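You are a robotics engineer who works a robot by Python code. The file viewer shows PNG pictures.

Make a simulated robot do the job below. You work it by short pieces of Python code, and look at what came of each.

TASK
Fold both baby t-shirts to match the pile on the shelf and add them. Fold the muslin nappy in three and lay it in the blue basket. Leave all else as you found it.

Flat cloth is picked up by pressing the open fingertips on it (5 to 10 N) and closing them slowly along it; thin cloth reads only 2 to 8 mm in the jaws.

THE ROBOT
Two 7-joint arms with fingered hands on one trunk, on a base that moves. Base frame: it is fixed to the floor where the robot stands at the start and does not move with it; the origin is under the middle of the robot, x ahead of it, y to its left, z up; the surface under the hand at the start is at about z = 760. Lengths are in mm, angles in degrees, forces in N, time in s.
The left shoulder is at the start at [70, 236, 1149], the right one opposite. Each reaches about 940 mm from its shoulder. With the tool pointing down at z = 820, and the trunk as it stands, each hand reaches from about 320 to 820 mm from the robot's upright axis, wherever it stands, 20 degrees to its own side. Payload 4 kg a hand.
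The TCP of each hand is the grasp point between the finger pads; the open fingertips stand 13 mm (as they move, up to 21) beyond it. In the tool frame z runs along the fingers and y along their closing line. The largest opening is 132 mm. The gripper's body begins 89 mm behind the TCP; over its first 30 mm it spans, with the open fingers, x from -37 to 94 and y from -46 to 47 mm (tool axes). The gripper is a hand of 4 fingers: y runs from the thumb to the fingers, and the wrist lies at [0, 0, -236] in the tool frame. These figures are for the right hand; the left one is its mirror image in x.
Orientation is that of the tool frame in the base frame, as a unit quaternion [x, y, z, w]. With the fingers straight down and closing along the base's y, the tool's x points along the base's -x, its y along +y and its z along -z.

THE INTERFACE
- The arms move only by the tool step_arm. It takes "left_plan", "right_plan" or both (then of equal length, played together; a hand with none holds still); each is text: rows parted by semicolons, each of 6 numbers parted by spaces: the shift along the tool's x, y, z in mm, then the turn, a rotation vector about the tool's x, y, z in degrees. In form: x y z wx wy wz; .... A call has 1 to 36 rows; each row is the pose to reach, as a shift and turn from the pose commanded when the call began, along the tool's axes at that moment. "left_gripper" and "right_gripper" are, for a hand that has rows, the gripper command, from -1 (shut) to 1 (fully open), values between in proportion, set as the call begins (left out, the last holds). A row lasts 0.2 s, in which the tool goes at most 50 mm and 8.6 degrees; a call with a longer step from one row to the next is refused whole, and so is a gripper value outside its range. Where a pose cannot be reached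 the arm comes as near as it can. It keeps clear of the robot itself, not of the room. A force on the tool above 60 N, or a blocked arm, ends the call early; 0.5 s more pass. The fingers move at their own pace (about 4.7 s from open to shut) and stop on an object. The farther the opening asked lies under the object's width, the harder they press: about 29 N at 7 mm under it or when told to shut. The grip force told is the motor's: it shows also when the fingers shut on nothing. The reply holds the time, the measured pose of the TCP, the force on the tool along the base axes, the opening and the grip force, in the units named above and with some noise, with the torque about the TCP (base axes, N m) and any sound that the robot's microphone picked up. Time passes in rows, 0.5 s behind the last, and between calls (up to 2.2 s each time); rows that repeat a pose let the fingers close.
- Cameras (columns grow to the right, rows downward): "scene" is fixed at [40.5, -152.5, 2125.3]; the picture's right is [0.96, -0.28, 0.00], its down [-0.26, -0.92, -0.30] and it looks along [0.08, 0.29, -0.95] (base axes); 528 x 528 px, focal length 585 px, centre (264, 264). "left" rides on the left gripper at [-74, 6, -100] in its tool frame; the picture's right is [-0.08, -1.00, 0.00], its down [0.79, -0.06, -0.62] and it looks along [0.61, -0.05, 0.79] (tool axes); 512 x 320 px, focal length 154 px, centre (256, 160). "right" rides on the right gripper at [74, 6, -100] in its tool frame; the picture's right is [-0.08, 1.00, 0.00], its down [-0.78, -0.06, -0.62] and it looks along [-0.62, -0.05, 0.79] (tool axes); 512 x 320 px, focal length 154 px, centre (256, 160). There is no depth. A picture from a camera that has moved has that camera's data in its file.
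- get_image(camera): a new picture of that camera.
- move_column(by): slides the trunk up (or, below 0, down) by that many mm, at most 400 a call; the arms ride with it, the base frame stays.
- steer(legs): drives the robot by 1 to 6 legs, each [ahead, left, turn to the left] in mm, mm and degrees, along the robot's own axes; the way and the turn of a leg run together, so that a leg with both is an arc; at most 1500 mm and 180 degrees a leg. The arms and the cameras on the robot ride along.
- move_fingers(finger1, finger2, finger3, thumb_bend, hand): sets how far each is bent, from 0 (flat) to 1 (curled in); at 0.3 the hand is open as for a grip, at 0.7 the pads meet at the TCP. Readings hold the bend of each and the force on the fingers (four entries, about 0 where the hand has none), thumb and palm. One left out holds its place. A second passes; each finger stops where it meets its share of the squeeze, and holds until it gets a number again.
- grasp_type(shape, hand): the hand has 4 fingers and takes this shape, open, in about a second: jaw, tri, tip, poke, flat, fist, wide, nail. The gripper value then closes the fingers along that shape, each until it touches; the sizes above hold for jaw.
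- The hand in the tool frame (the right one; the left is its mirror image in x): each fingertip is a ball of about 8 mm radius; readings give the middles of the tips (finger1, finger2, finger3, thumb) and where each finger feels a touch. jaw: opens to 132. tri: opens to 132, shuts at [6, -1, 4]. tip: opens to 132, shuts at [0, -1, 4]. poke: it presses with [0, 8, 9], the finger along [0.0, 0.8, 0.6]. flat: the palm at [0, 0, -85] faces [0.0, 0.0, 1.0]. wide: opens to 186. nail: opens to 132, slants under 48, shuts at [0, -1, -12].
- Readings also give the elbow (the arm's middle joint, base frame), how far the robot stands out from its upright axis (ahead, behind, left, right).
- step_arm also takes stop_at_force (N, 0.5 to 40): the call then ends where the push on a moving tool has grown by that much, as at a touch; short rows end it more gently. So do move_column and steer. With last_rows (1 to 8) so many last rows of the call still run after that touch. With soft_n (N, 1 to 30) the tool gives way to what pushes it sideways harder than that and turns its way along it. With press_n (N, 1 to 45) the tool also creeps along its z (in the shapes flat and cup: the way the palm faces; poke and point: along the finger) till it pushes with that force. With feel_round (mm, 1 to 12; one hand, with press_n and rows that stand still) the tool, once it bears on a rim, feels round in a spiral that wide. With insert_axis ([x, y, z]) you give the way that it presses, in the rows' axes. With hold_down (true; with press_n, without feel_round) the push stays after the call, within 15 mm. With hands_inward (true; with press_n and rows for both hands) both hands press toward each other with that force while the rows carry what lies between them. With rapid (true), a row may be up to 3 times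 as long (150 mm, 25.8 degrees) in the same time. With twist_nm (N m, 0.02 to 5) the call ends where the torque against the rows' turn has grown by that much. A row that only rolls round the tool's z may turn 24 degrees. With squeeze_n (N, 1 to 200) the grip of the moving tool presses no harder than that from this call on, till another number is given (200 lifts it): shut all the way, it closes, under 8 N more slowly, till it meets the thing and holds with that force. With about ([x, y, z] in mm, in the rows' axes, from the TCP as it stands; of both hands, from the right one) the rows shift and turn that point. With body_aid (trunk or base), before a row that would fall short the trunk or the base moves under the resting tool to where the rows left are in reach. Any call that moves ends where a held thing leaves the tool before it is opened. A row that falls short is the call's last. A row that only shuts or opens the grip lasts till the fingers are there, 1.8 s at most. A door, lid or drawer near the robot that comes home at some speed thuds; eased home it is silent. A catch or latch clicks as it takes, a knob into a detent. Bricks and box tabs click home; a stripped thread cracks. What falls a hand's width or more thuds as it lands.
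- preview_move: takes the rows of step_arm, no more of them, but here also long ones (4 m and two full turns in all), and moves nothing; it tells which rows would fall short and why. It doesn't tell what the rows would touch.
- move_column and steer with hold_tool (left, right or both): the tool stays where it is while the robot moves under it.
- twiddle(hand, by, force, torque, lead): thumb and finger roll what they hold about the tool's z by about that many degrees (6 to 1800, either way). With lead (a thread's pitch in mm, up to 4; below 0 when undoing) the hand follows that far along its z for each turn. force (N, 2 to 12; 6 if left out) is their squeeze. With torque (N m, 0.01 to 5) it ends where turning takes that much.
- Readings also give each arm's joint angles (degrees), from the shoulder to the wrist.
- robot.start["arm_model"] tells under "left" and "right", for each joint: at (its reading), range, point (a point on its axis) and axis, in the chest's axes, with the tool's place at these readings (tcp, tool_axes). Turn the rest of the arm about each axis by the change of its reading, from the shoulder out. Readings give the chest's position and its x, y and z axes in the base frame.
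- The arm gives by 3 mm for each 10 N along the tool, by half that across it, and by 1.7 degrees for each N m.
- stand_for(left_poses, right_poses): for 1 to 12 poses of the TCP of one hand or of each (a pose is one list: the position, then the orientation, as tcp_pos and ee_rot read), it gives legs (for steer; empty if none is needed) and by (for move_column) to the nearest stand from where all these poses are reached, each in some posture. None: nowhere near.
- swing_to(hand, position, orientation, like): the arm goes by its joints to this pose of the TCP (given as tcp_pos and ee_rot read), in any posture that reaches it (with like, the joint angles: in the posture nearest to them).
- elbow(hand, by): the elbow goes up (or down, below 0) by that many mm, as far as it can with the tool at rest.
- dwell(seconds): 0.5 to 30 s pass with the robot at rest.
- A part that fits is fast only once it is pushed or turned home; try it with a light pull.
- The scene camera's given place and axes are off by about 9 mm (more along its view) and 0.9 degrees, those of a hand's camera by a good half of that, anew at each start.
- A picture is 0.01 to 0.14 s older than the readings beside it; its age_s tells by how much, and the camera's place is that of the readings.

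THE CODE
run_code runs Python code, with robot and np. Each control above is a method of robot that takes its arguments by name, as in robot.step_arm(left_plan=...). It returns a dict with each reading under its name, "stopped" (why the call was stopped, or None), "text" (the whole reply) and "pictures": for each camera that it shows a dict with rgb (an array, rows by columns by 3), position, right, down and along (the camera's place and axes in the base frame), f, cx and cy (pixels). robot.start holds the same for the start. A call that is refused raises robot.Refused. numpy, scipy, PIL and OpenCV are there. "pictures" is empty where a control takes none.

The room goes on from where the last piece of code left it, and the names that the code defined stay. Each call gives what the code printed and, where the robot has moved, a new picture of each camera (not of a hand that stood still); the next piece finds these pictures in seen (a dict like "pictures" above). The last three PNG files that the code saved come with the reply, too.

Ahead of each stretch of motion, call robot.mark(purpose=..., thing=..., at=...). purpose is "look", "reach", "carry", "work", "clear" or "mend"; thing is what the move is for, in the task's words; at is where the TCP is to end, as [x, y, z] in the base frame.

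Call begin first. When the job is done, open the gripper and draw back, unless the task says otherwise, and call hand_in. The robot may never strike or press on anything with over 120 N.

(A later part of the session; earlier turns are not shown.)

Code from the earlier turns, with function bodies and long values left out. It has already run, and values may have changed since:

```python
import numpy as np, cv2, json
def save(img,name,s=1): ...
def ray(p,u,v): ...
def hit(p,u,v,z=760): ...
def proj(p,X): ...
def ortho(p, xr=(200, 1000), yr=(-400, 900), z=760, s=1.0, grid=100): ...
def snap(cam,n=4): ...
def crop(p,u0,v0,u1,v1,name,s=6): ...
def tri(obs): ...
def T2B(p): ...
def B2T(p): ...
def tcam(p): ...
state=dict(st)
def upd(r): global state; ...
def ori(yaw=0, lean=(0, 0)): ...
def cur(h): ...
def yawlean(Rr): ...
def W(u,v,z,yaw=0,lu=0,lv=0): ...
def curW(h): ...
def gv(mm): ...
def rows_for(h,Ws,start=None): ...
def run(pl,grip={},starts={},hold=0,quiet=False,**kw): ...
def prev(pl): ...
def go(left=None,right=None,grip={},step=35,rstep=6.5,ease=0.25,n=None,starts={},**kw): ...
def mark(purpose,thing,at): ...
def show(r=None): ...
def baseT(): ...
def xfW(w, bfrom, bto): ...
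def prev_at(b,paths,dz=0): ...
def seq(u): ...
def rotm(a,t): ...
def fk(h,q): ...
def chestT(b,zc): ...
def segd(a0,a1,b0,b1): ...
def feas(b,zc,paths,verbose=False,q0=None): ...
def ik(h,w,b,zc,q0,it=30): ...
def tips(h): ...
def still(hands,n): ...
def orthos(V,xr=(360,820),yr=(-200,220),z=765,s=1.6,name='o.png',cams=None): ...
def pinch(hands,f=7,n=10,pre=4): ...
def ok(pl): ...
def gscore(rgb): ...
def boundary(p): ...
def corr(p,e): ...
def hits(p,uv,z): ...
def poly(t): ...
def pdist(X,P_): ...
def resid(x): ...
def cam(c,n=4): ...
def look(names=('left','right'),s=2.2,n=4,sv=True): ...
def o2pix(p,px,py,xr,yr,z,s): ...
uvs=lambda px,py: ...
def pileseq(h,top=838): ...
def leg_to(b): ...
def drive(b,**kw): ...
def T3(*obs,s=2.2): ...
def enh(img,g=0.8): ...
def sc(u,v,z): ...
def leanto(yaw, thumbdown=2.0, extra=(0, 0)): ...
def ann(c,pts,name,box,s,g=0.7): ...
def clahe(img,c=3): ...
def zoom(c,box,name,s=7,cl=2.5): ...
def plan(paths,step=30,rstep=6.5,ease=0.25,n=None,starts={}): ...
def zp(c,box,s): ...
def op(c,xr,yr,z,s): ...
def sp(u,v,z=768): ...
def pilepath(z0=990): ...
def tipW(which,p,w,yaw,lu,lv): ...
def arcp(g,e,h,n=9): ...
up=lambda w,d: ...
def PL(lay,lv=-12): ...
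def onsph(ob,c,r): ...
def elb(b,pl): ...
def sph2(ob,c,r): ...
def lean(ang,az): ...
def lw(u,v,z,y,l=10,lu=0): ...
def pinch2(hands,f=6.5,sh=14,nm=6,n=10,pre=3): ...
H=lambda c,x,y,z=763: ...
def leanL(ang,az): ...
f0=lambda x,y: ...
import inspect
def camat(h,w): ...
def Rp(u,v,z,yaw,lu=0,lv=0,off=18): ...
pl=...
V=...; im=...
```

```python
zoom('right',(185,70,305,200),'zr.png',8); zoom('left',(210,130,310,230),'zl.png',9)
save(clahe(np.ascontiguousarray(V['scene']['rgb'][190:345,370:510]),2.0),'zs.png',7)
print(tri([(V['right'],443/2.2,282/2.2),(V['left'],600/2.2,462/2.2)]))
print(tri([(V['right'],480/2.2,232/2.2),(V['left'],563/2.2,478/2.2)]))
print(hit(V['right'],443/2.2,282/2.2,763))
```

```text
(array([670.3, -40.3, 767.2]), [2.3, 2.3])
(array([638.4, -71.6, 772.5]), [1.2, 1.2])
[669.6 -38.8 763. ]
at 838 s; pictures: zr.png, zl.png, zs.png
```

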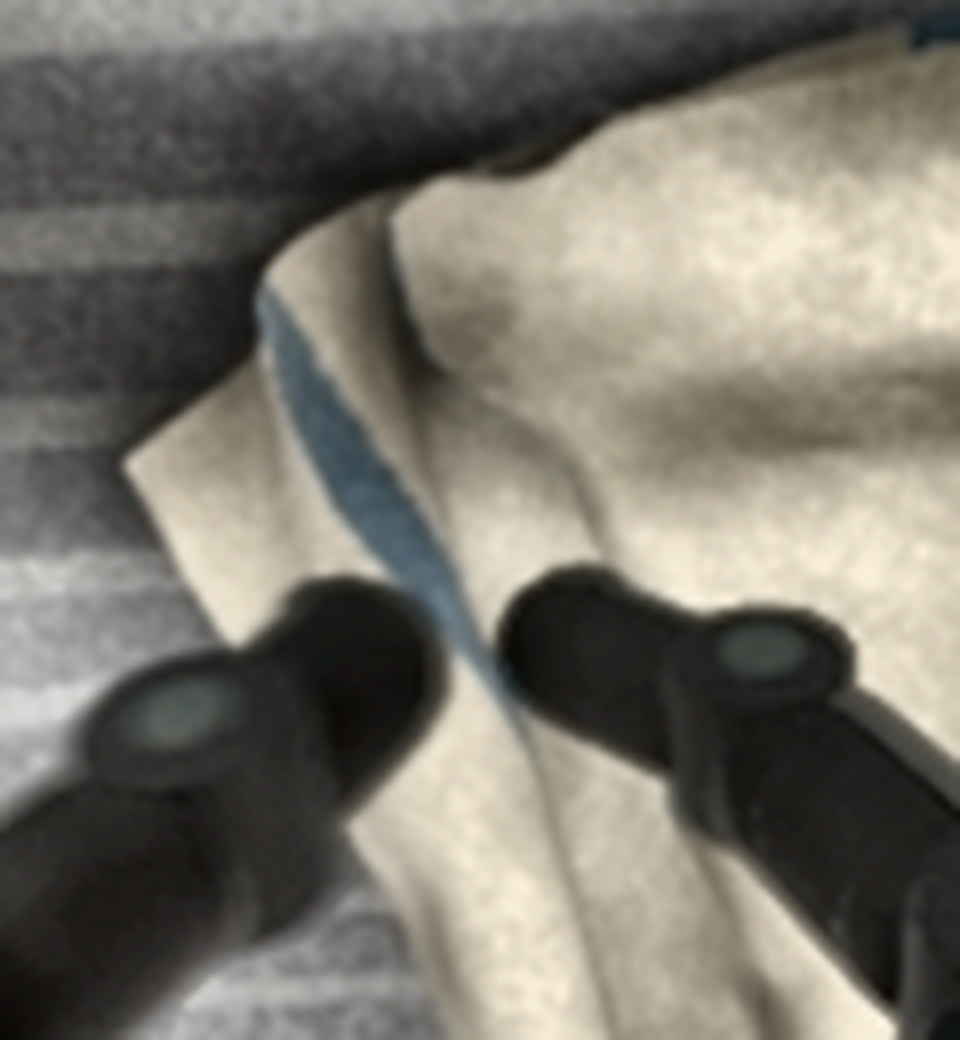

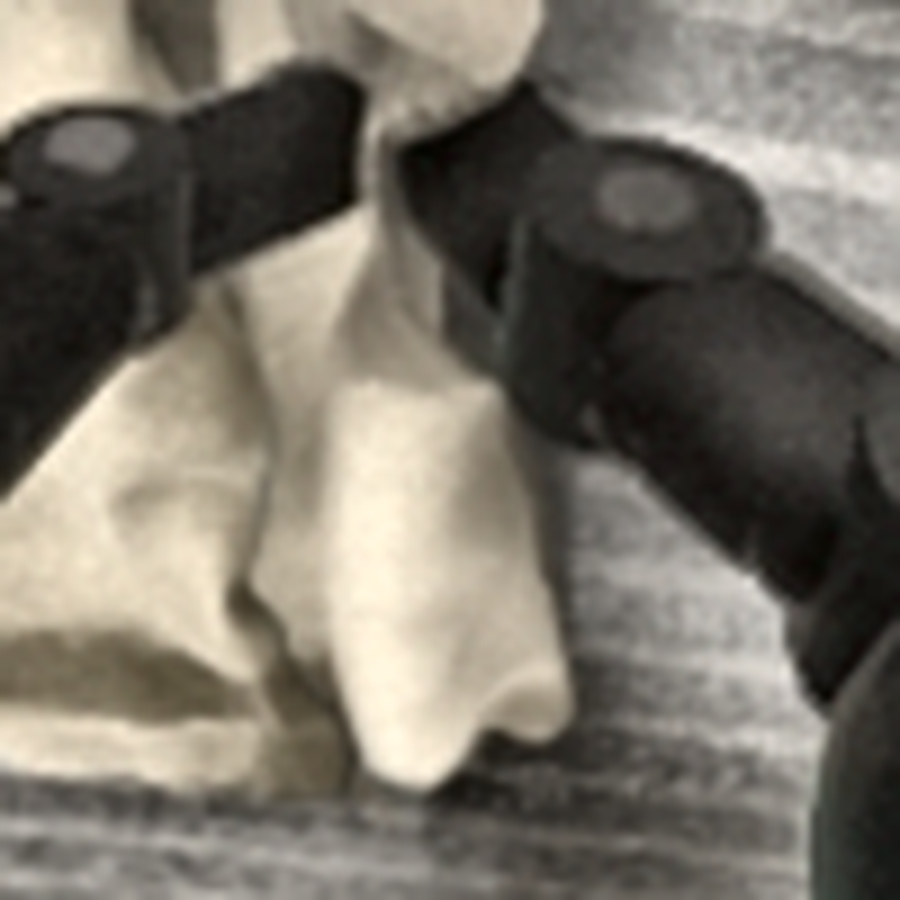

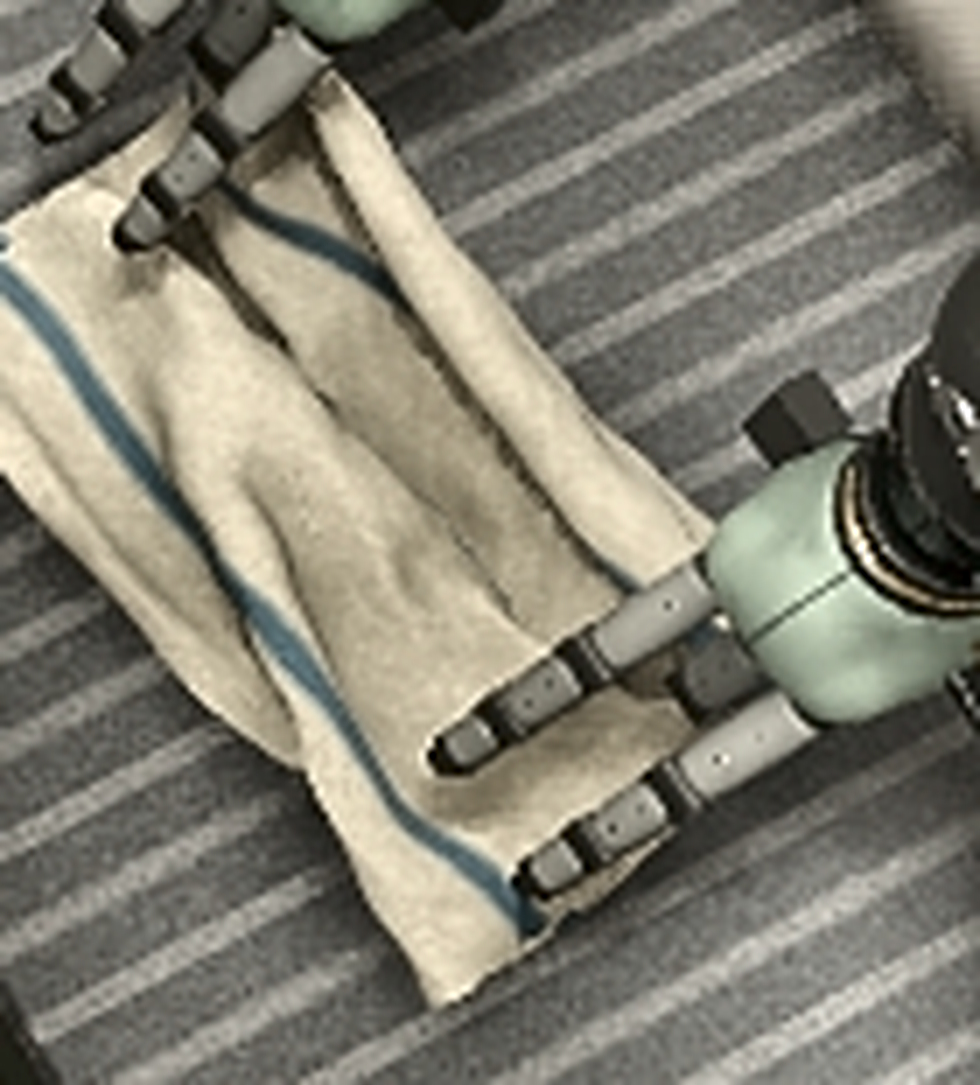

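```python
mark('mend','muslin nappy',(700,-52,840))
pl=plan({'left':[W(628,189,866,110,0,0),W(668,191,834,122,0,0),W(690,193,803,130,0,0)],
         'right':[W(635,-64,862,78,0,0),W(672,-58,854,62,0,0),W(700,-52,842,50,0,0)]},step=16)
print(len(pl['left']),ok(pl))
r=run(pl,grip={'right':40})
V=look(['left','right'])
im=ortho(V['scene'],(380,800),(-200,300),770,2.0,50); save(clahe(im,2.0),'o1.png',1)
```

```text
12 True
t 840.4 stopped None base [84.6, 13.7, 12.5]
  left [689.8 192.8 802.4 129.9  -0.    0.2] F [-0.8 -0.2  0. ] w 0.0 gf 28.9 elb [ 474.  360. 1217.] j [ 105.   26. -122.   83.  -66.   17.    7.]
  right [701.2 -51.7 842.   50.2   0.3  -0. ] F [ 0.4 -0.1  0.1] w 38.7 gf 0.0 elb [ 496. -249. 1231.] j [ 106.    6. -119.   71.  -69.   24.   15.]
["left joints allow a turn about the tool's z of: [190.0, -170.0]", "right joints allow a turn about the tool's z of: [160.0, -200.0]"]
at 840 s; pictures: scene, right, left, left.png, right.png, o1.png
```

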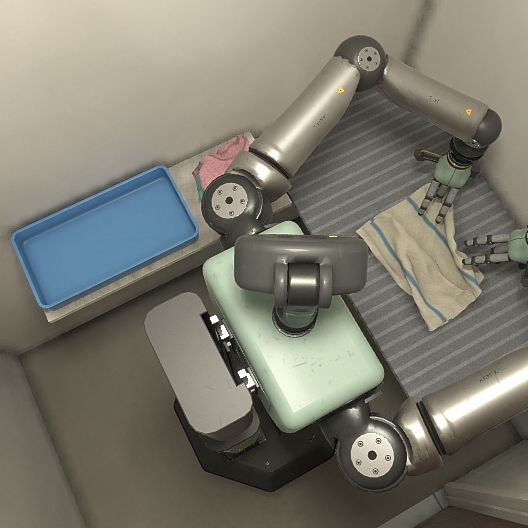

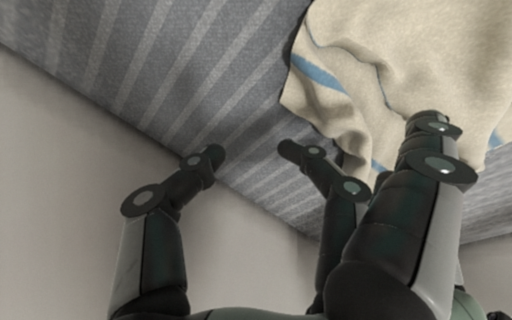

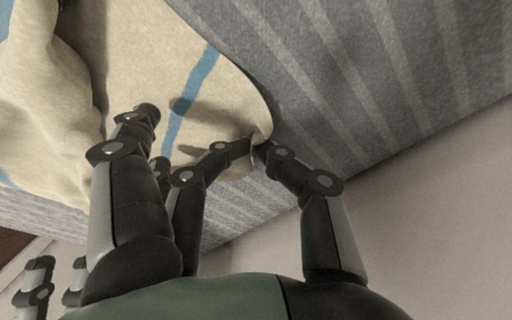

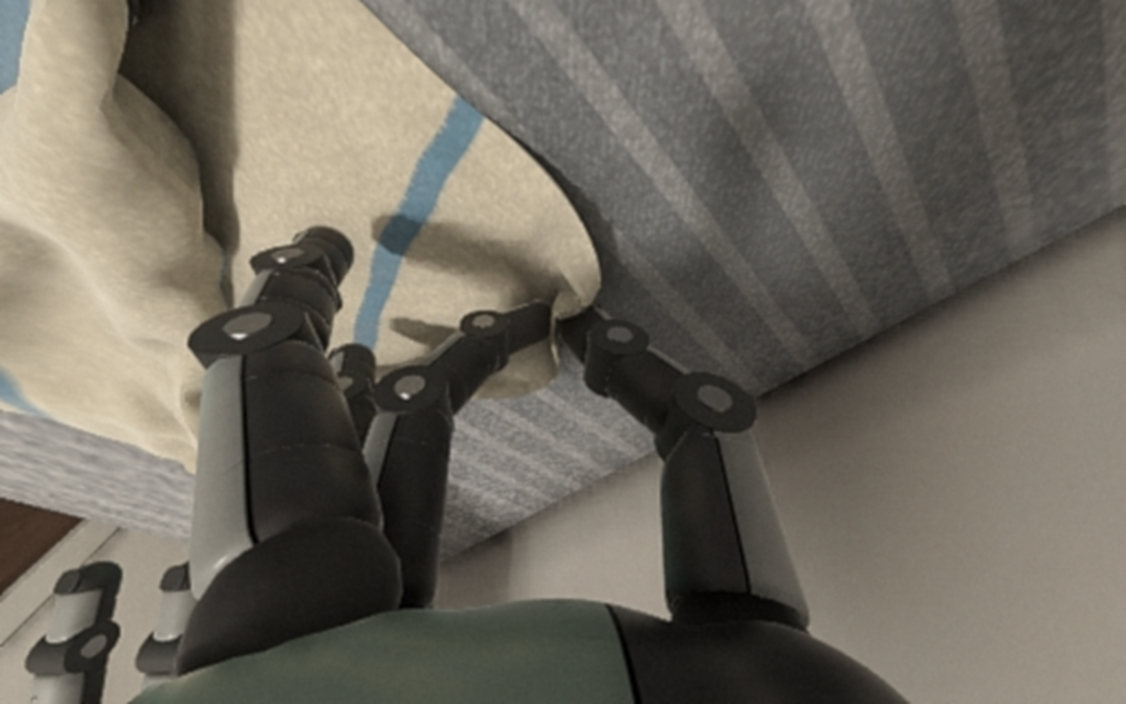

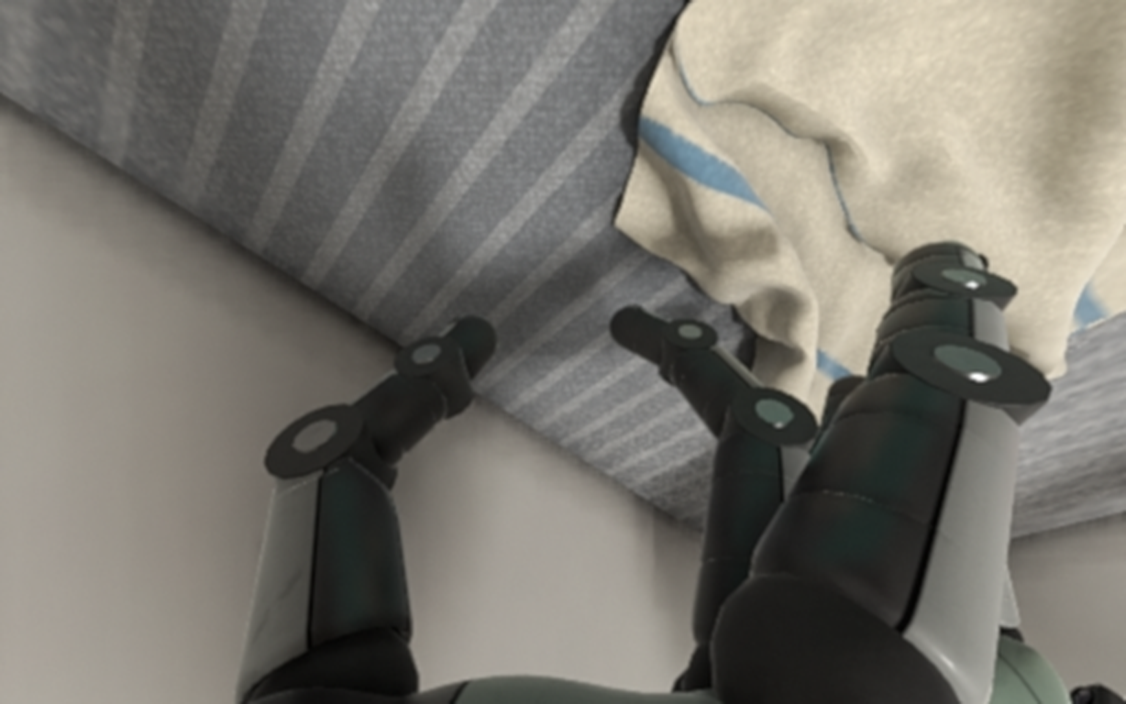

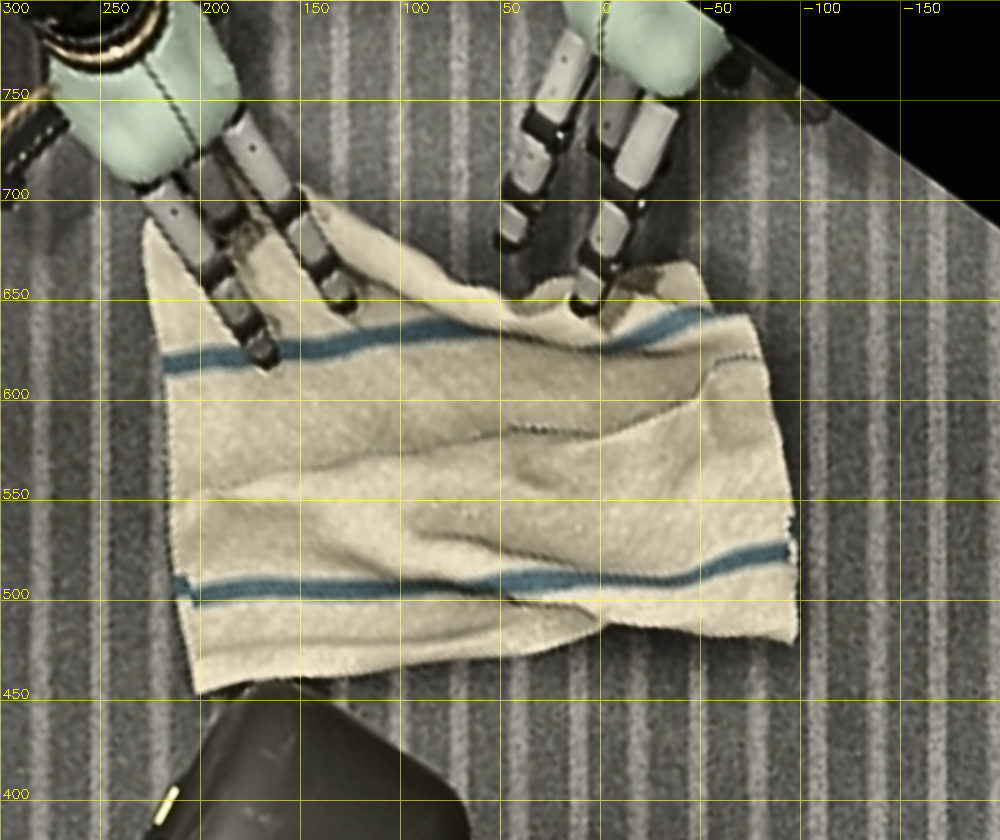

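```python
zoom('right',(265,20,395,190),'zr.png',7)
save(clahe(ortho(V['right'],(580,720),(-110,110),772,5,20),2.0),'o2.png',1)
save(clahe(ortho(V['scene'],(580,720),(-110,110),772,5,20),2.0),'o3.png',1)
print(hit(V['right'],616/2.2,226/2.2,765),hit(V['right'],616/2.2,226/2.2,775))
```

```text
[671.5 -40.  765. ] [670.2 -43.5 775. ]
at 840 s; pictures: zr.png, o2.png, o3.png
```

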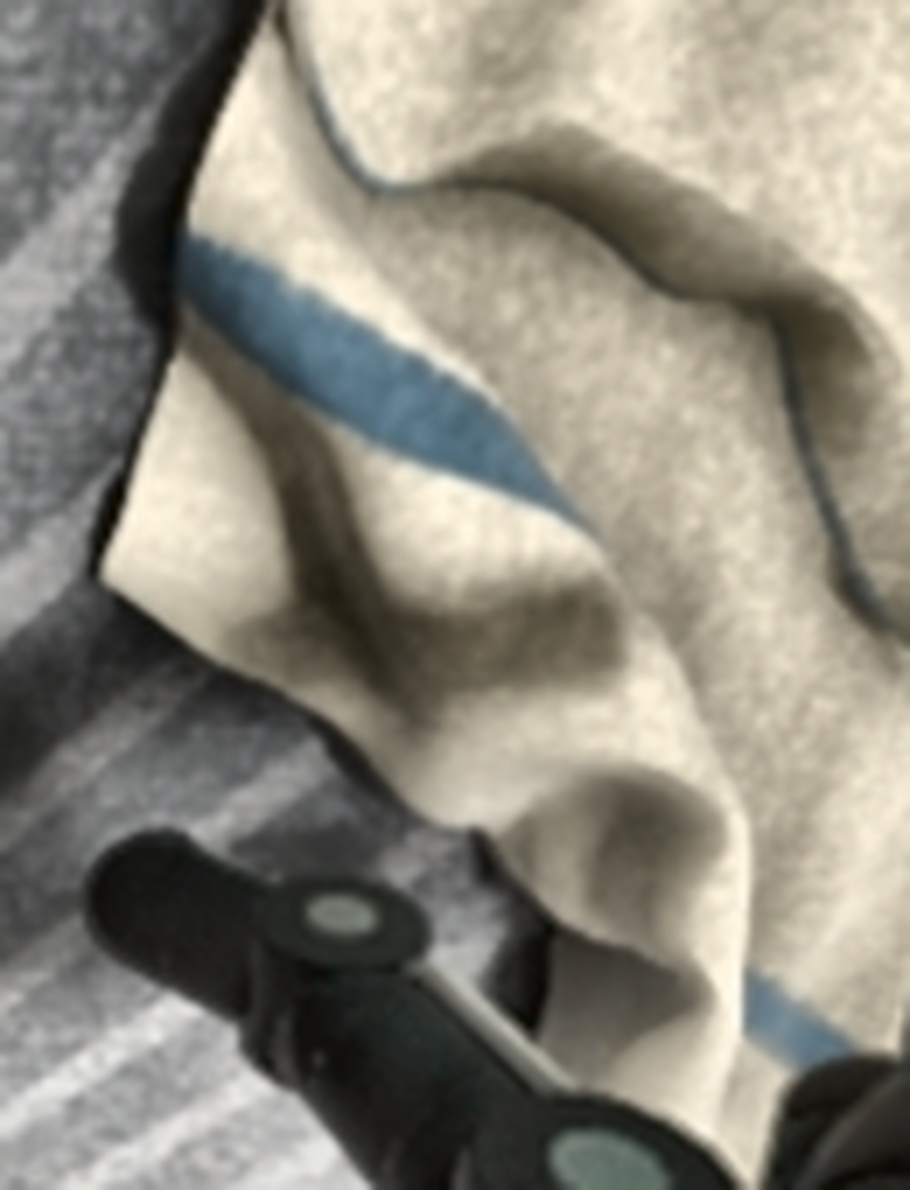

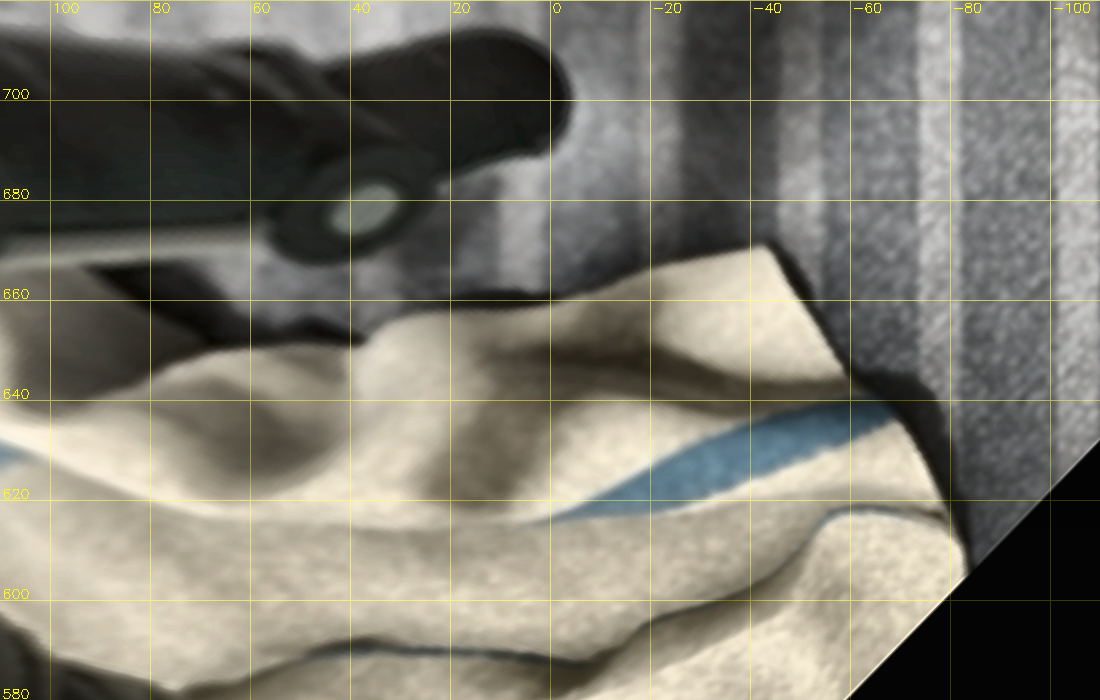

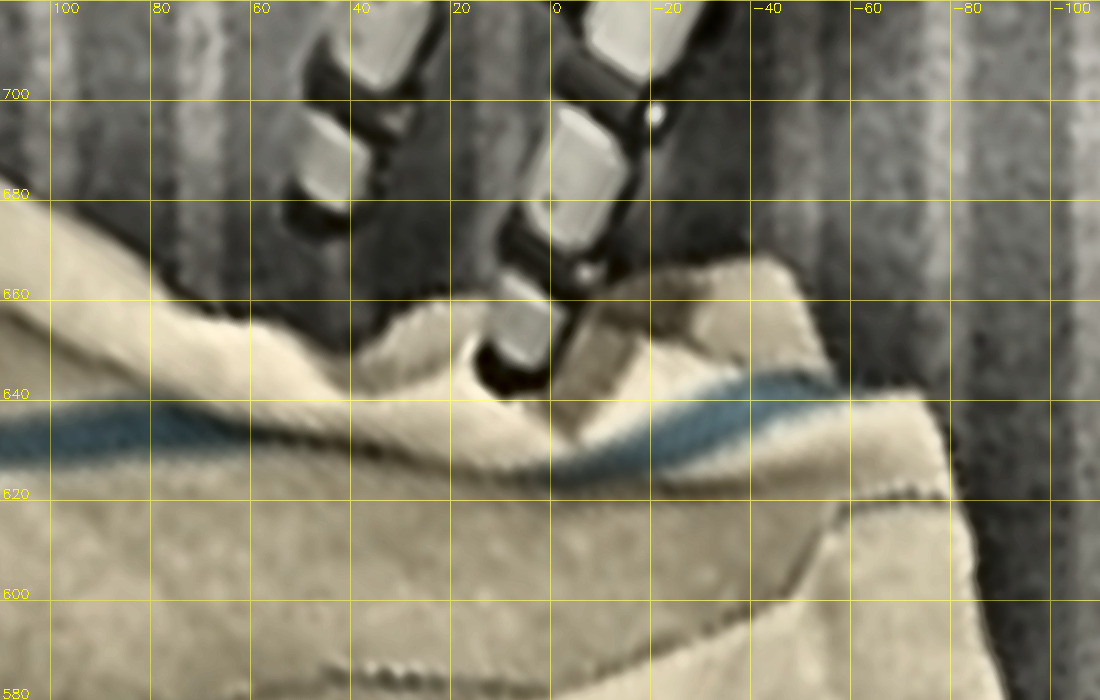

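```python
ft=np.array(state['right_fingertips'],float); print(ft.round(0))
TH=ft[3].copy()
def Wth(u,v,z,yaw,lu,lv):
    return W(*(np.array([u,v,z])-ori(yaw,np.array([lu,lv])).apply(TH)),yaw,lu,lv)
def tipsat(w): return (w[:3]+ori(w[3],w[4:]).apply(ft)).round(0)
w1=Wth(660,-42,774,15,3,-18); print(w1,tipsat(w1))
w2=Wth(724,-70,771,25,3,-14); print(w2,tipsat(w2))
pl=plan({'right':[Wth(668,-46,808,22,2,-15),w1]},step=14)
print(ok(pl),elb(baseT(),pl))
mark('mend','muslin nappy',w1[:3])
if ok(pl):
    r=run(pl); V=look(['right'])
    zoom('right',(170,70,350,200),'zr.png',6)
```

```text
[[ 23. 101. -12.]
 [  0.  29.   5.]
 [-23. 102. -11.]
 [  1. -29.   4.]]
[653.9 -16.5 787.2  15.    3.  -18. ] [[607.  67. 829.]
 [646.  12. 791.]
 [651.  79. 830.]
 [660. -42. 774.]]
[713.1 -45.2 782.2  25.    3.  -14. ] [[650.  31. 817.]
 [701. -19. 784.]
 [692.  51. 819.]
 [724. -70. 771.]]
Traceback (most recent call last):
  File "code323", line 9, in <module>
    print(ok(pl),elb(baseT(),pl))
                     ~~~~~^^
  File "code8", line 3, in baseT
    x,y,h=state['robot x, y, heading']; p=B2T([x,y,0]); return np.array([p[0],p[1],h-np.degrees(TH)])
                                                               ~~~~~~~~^^^^^^^^^^^^^^^^^^^^^^^^^^^^^^
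ValueError: setting an array element with a sequence. The requested array has an inhomogeneous shape after 1 dimensions. The detected shape was (3,) + inhomogeneous part.
at 840 s; pictures: scene
```

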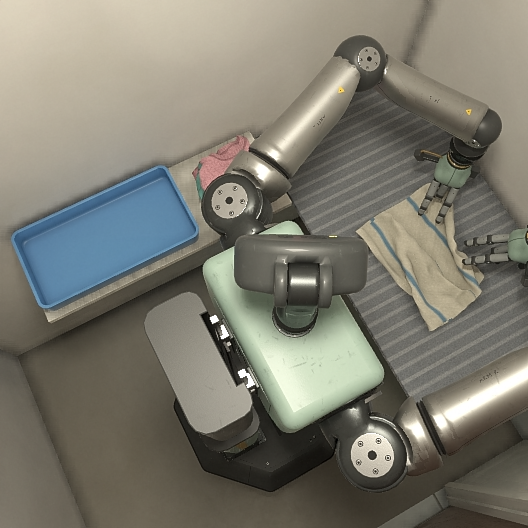

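```python
THUMB=TH.copy(); TH=np.radians(12.2)
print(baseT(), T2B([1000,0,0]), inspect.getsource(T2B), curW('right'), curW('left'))
def Wth(u,v,z,yaw,lu,lv):
    return W(*(np.array([u,v,z])-ori(yaw,np.array([lu,lv])).apply(THUMB)),yaw,lu,lv)
w1=Wth(660,-42,775,15,3,-18); print(w1,tipsat(w1))
pl=plan({'right':[Wth(672,-48,808,22,2,-15),w1]},step=14)
print(ok(pl),elb(baseT(),pl))
```

```text
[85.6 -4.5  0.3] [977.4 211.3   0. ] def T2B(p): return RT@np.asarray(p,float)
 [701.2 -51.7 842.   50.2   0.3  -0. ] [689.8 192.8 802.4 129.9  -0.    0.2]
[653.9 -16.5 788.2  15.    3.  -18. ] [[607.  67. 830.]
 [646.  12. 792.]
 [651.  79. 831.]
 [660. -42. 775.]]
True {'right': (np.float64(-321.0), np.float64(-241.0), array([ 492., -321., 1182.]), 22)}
at 840 s; pictures: scene
```

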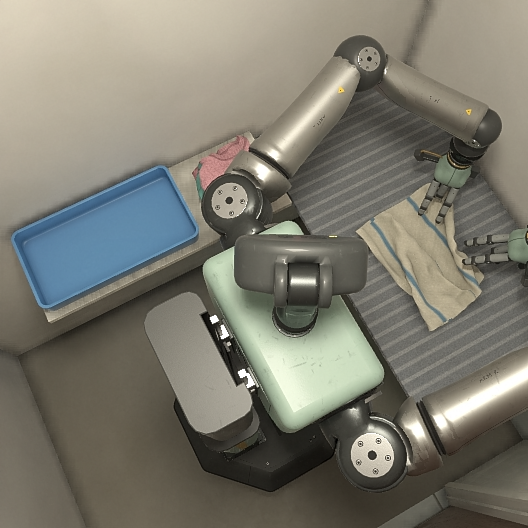

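```python
w1=Wth(660,-41,776,8,2,-20); print(w1,tipsat(w1))
pl=plan({'right':[Wth(676,-48,808,18,2,-16),w1]},step=14)
mark('mend','muslin nappy',w1[:3])
if ok(pl):
    r=run(pl); V=look(['right'])
    zoom('right',(170,70,350,200),'zr.png',6)
```

```text
[657.3 -15.4 790.    8.    2.  -20. ] [[621.  72. 835.]
 [653.  13. 795.]
 [667.  79. 836.]
 [660. -41. 776.]]
t 843.0 stopped None base [84.6, 13.7, 12.5]
  left [689.7 192.3 802.8 129.9  -0.    0.2] F [-0.7 -0.  -0.1] w 0.0 gf 29.1 elb [ 474.  358. 1221.] j [ 106.   25. -124.   83.  -64.   17.    8.]
  right [657.3 -15.8 789.4   7.7   1.7 -20. ] F [ 0.8 -0.3  0.3] w 38.7 gf 0.2 elb [ 490. -342. 1149.] j [  92.   23. -104.   85.  -60.   13.   57.]
["right joints allow a turn about the tool's z of: [120.0, -250.0]"]
at 843 s; pictures: scene, right, right.png, zr.png
```

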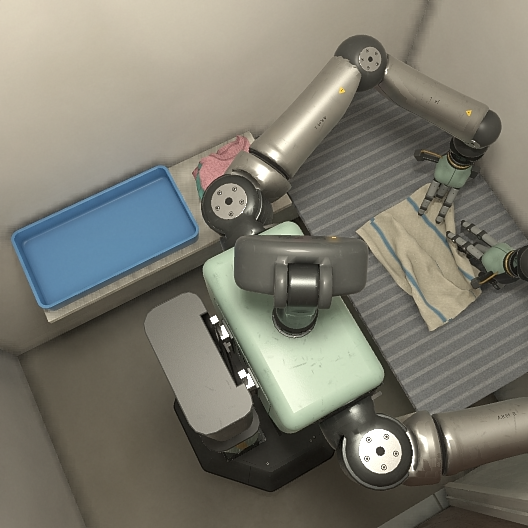

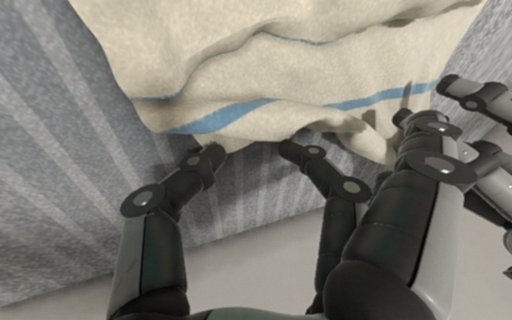

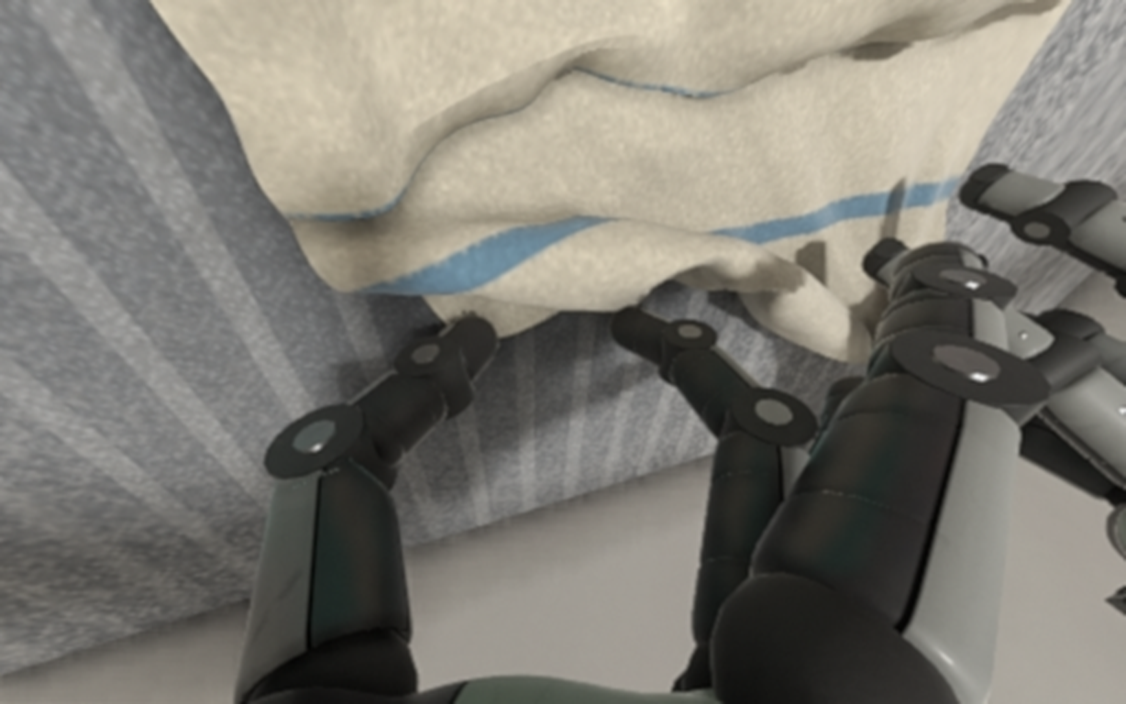

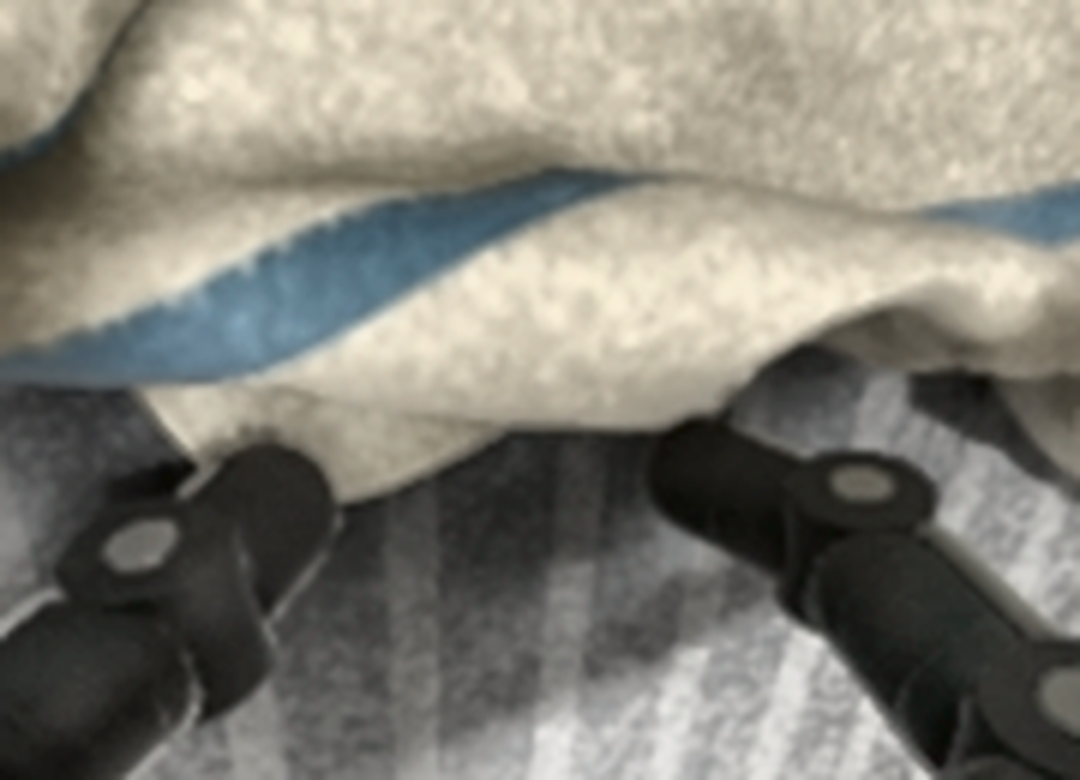

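```python
w0=curW('right'); th0=w0[:3]+ori(w0[3],w0[4:]).apply(THUMB); print(th0)
N=12
P=[w0]*3
for t in np.linspace(0,1,N+1)[1:]:
    s=(1-np.cos(np.pi*t))/2*0.6+0.4*t
    P.append(Wth(th0[0]+64*s,th0[1]-29*s,th0[2],8+27*s,2+4*s,-20+10*s))
pl={'right':np.array(P)}
print(ok(pl))
mark('mend','muslin nappy',P[-1][:3])
r=run(pl,press_n=3.5)
V=look(['right'])
im=ortho(V['scene'],(380,800),(-200,300),770,2.0,50); save(clahe(im,2.0),'o1.png',1)
print(tips('right'))
```

```text
[659.9 -41.4 775.4]
True
t 846.5 stopped None base [84.6, 13.8, 12.5]
  left [690.4 193.2 802.9 129.9  -0.    0.2] F [-0.6 -0.1 -0.6] w 0.0 gf 29.1 elb [ 474.  358. 1221.] j [ 106.   25. -124.   83.  -64.   18.    7.]
  right [708.6 -44.  780.7  35.2   6.   -9.9] F [-1.6  1.6  5. ] w 40.6 gf 0.1 elb [ 504. -257. 1172.] j [  96.    8. -117.   61.  -64.   28.   22.]
["right joints allow a turn about the tool's z of: [160.0, -220.0]"]
[[633.3  21.5 812.1]
 [691.7 -20.1 781.6]
 [671.   48.6 812.6]
 [725.4 -68.1 771.9]]
at 847 s; pictures: scene, right, right.png, o1.png
```

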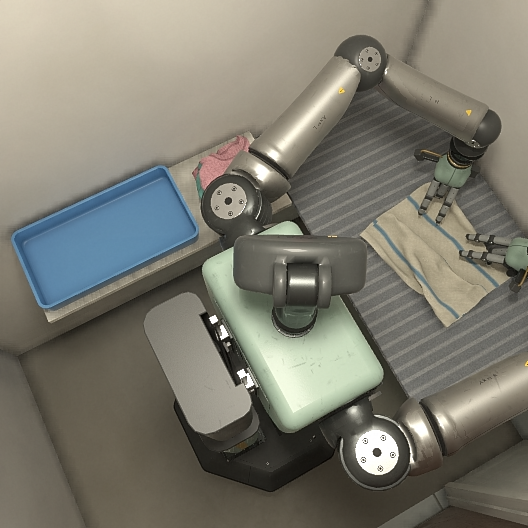

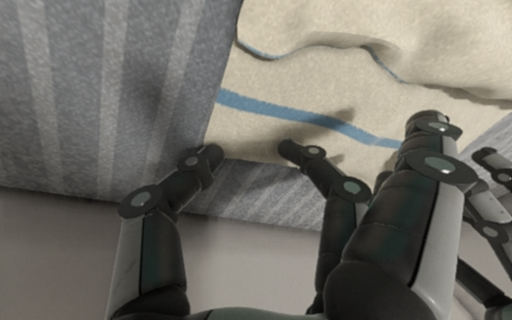

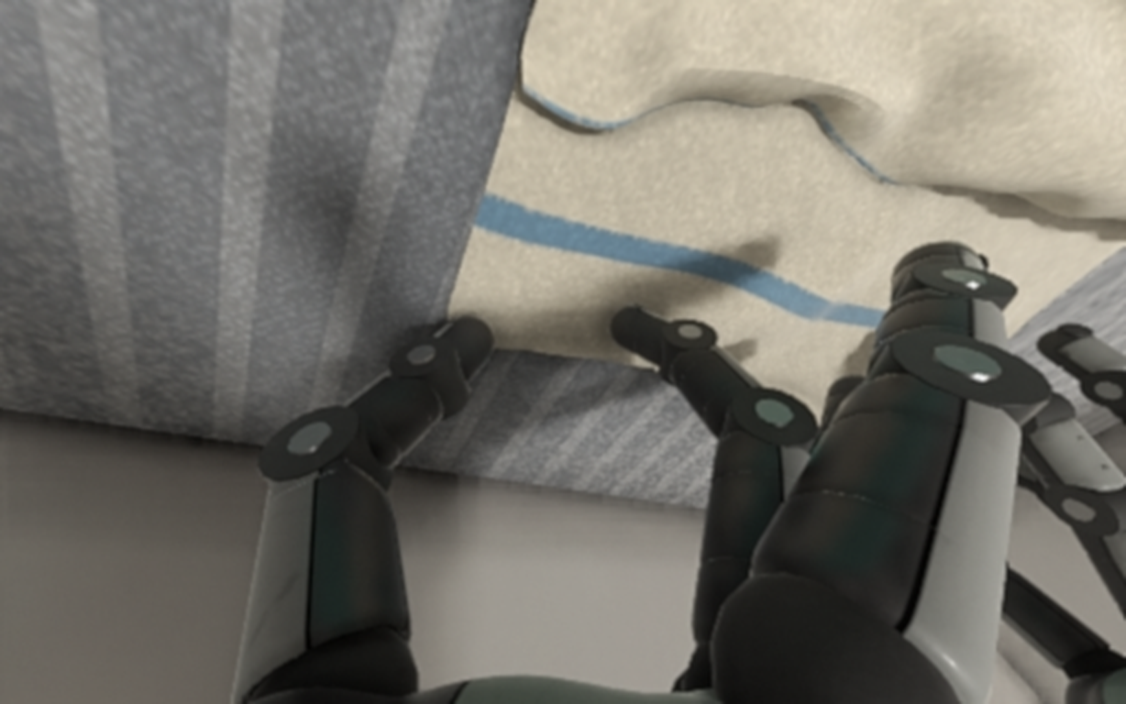

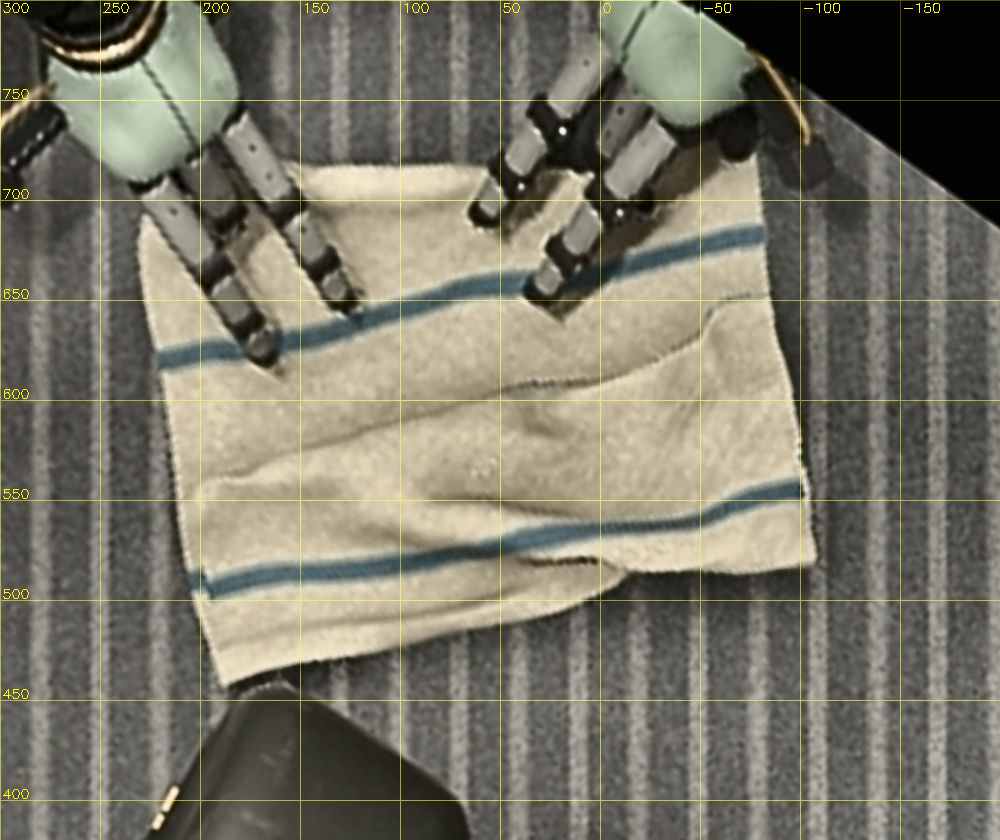

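```python
wl,wr=curW('left'),curW('right')
mark('reach','muslin nappy',(644,-58,835))
pl=plan({'left':[wl+np.array([4,4,6,0,0,0]),W(680,198,835,122,0,0),W(630,192,852,110,0,0),W(582,184,838,101,1,0)],
         'right':[wr+np.array([0,0,12,0,0,0]),W(700,-47,815,50,4,-6),W(672,-53,838,78,2,-2),W(644,-58,835,102,1,0)]},step=15)
pl={'left':np.vstack([[wl]*2,pl['left']]),'right':np.vstack([pl['right'],pl['right'][-1:],pl['right'][-1:]])}
print(len(pl['left']),ok(pl),elb(baseT(),pl))
if ok(pl):
    r=run(pl,grip={'left':68,'right':46})
    V=look(['left','right'])
    im=ortho(V['scene'],(380,800),(-200,300),768,2.0,50); save(clahe(im,2.0),'o1.png',1)
```

```text
17 True {'left': (np.float64(350.0), np.float64(398.0), array([ 435.,  398., 1266.]), 20), 'right': (np.float64(-271.0), np.float64(-248.0), array([ 485., -271., 1258.]), 23)}
t 850.2 stopped None base [84.6, 13.7, 12.5]
  left [581.9 183.5 837.8 101.2   0.9  -0.3] F [-0.2  0.1  0.1] w 67.7 gf 0.1 elb [ 439.  403. 1261.] j [ 115.   33. -124.  111.  -66.   13.   -5.]
  right [644.  -58.  833.2 102.    0.9  -0.2] F [ 0.5 -0.1  0. ] w 46.6 gf 0.0 elb [ 484. -272. 1265.] j [ 113.   10. -125.   90.  -59.   23.  -23.]
["left joints allow a turn about the tool's z of: [170.0, -180.0]", "right joints allow a turn about the tool's z of: [200.0, -160.0]"]
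at 850 s; pictures: scene, right, left, left.png, right.png, o1.png
```

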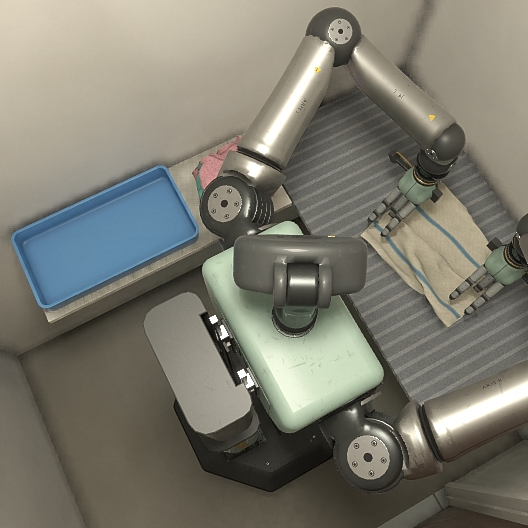

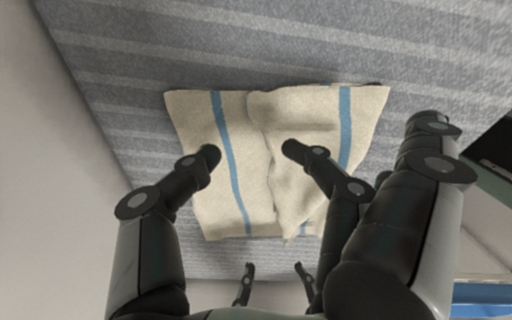

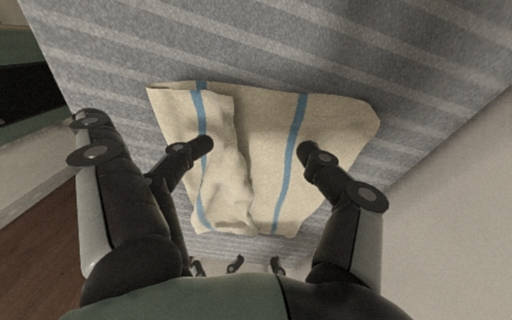

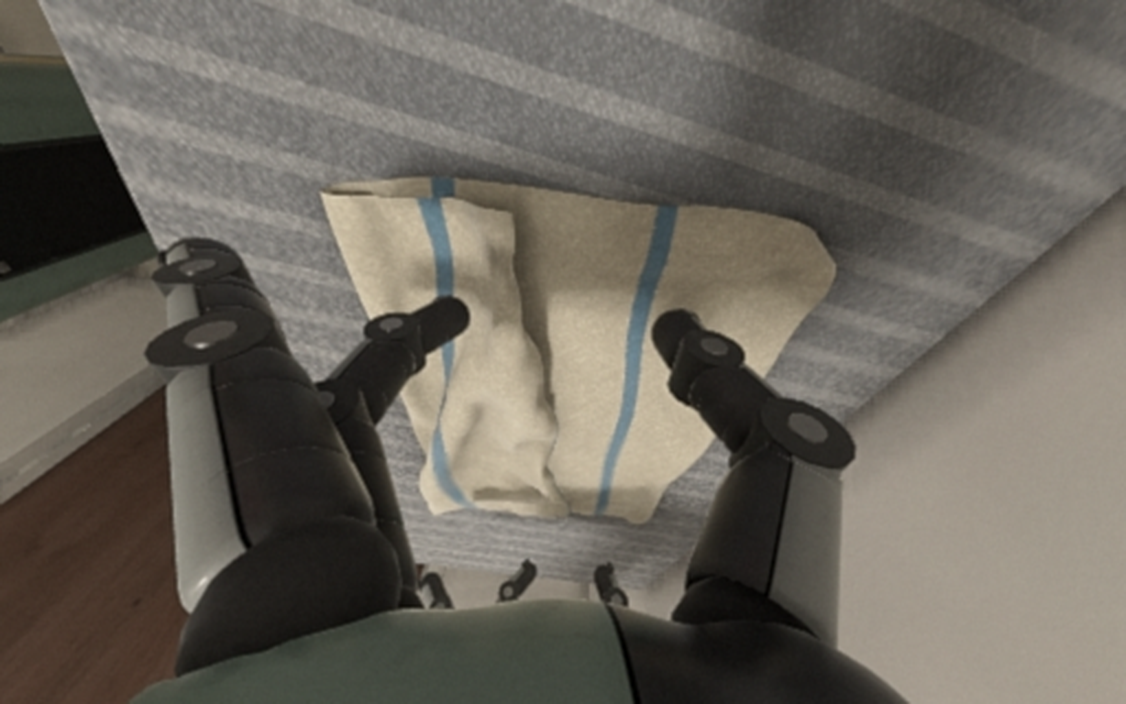

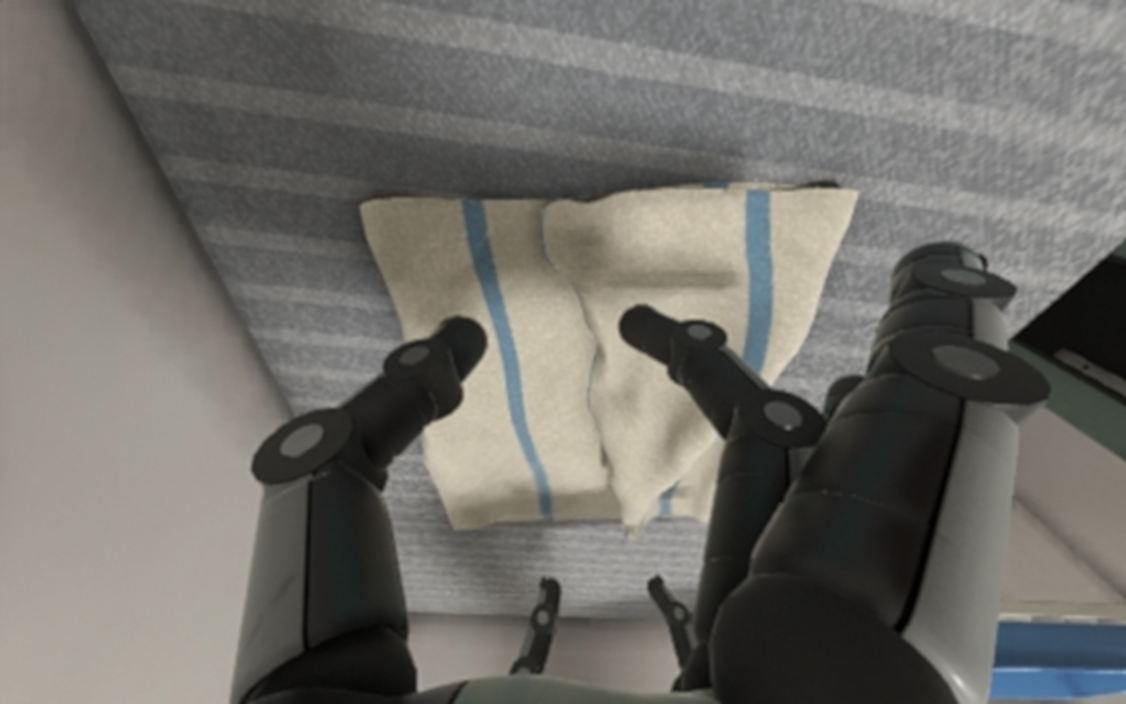

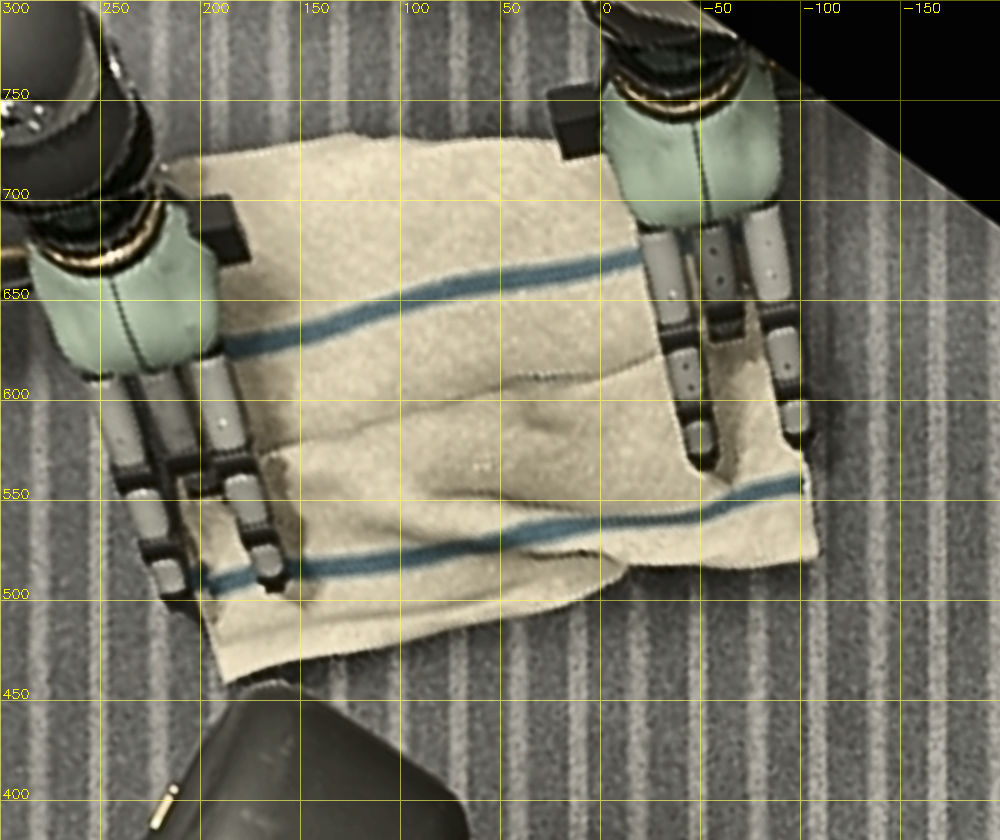

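```python
print(tri([(V['left'],513/2.2,212/2.2),(V['right'],632/2.2,538/2.2)]))
save(np.hstack([clahe(ortho(V['left'],(440,760),(90,260),770,3,20),2),clahe(ortho(V['right'],(440,760),(-130,40),768,3,20),2)]),'o2.png',1)
zoom('left',(135,70,325,200),'zl.png',6)
print(tips('left'),tips('right'))
```

```text
(array([546.5, 203. , 789.6]), [5.9, 5.9])
[[477.9 185.6 850.6]
 [540.9 176.  833. ]
 [487.1 141.6 851.4]
 [623.6 191.2 832.5]] [[ 550.  -102.1  846.2]
 [ 614.   -64.   828.3]
 [ 539.8  -56.8  846.2]
 [ 675.9  -51.3  829.9]]
at 850 s; pictures: o2.png, zl.png
```

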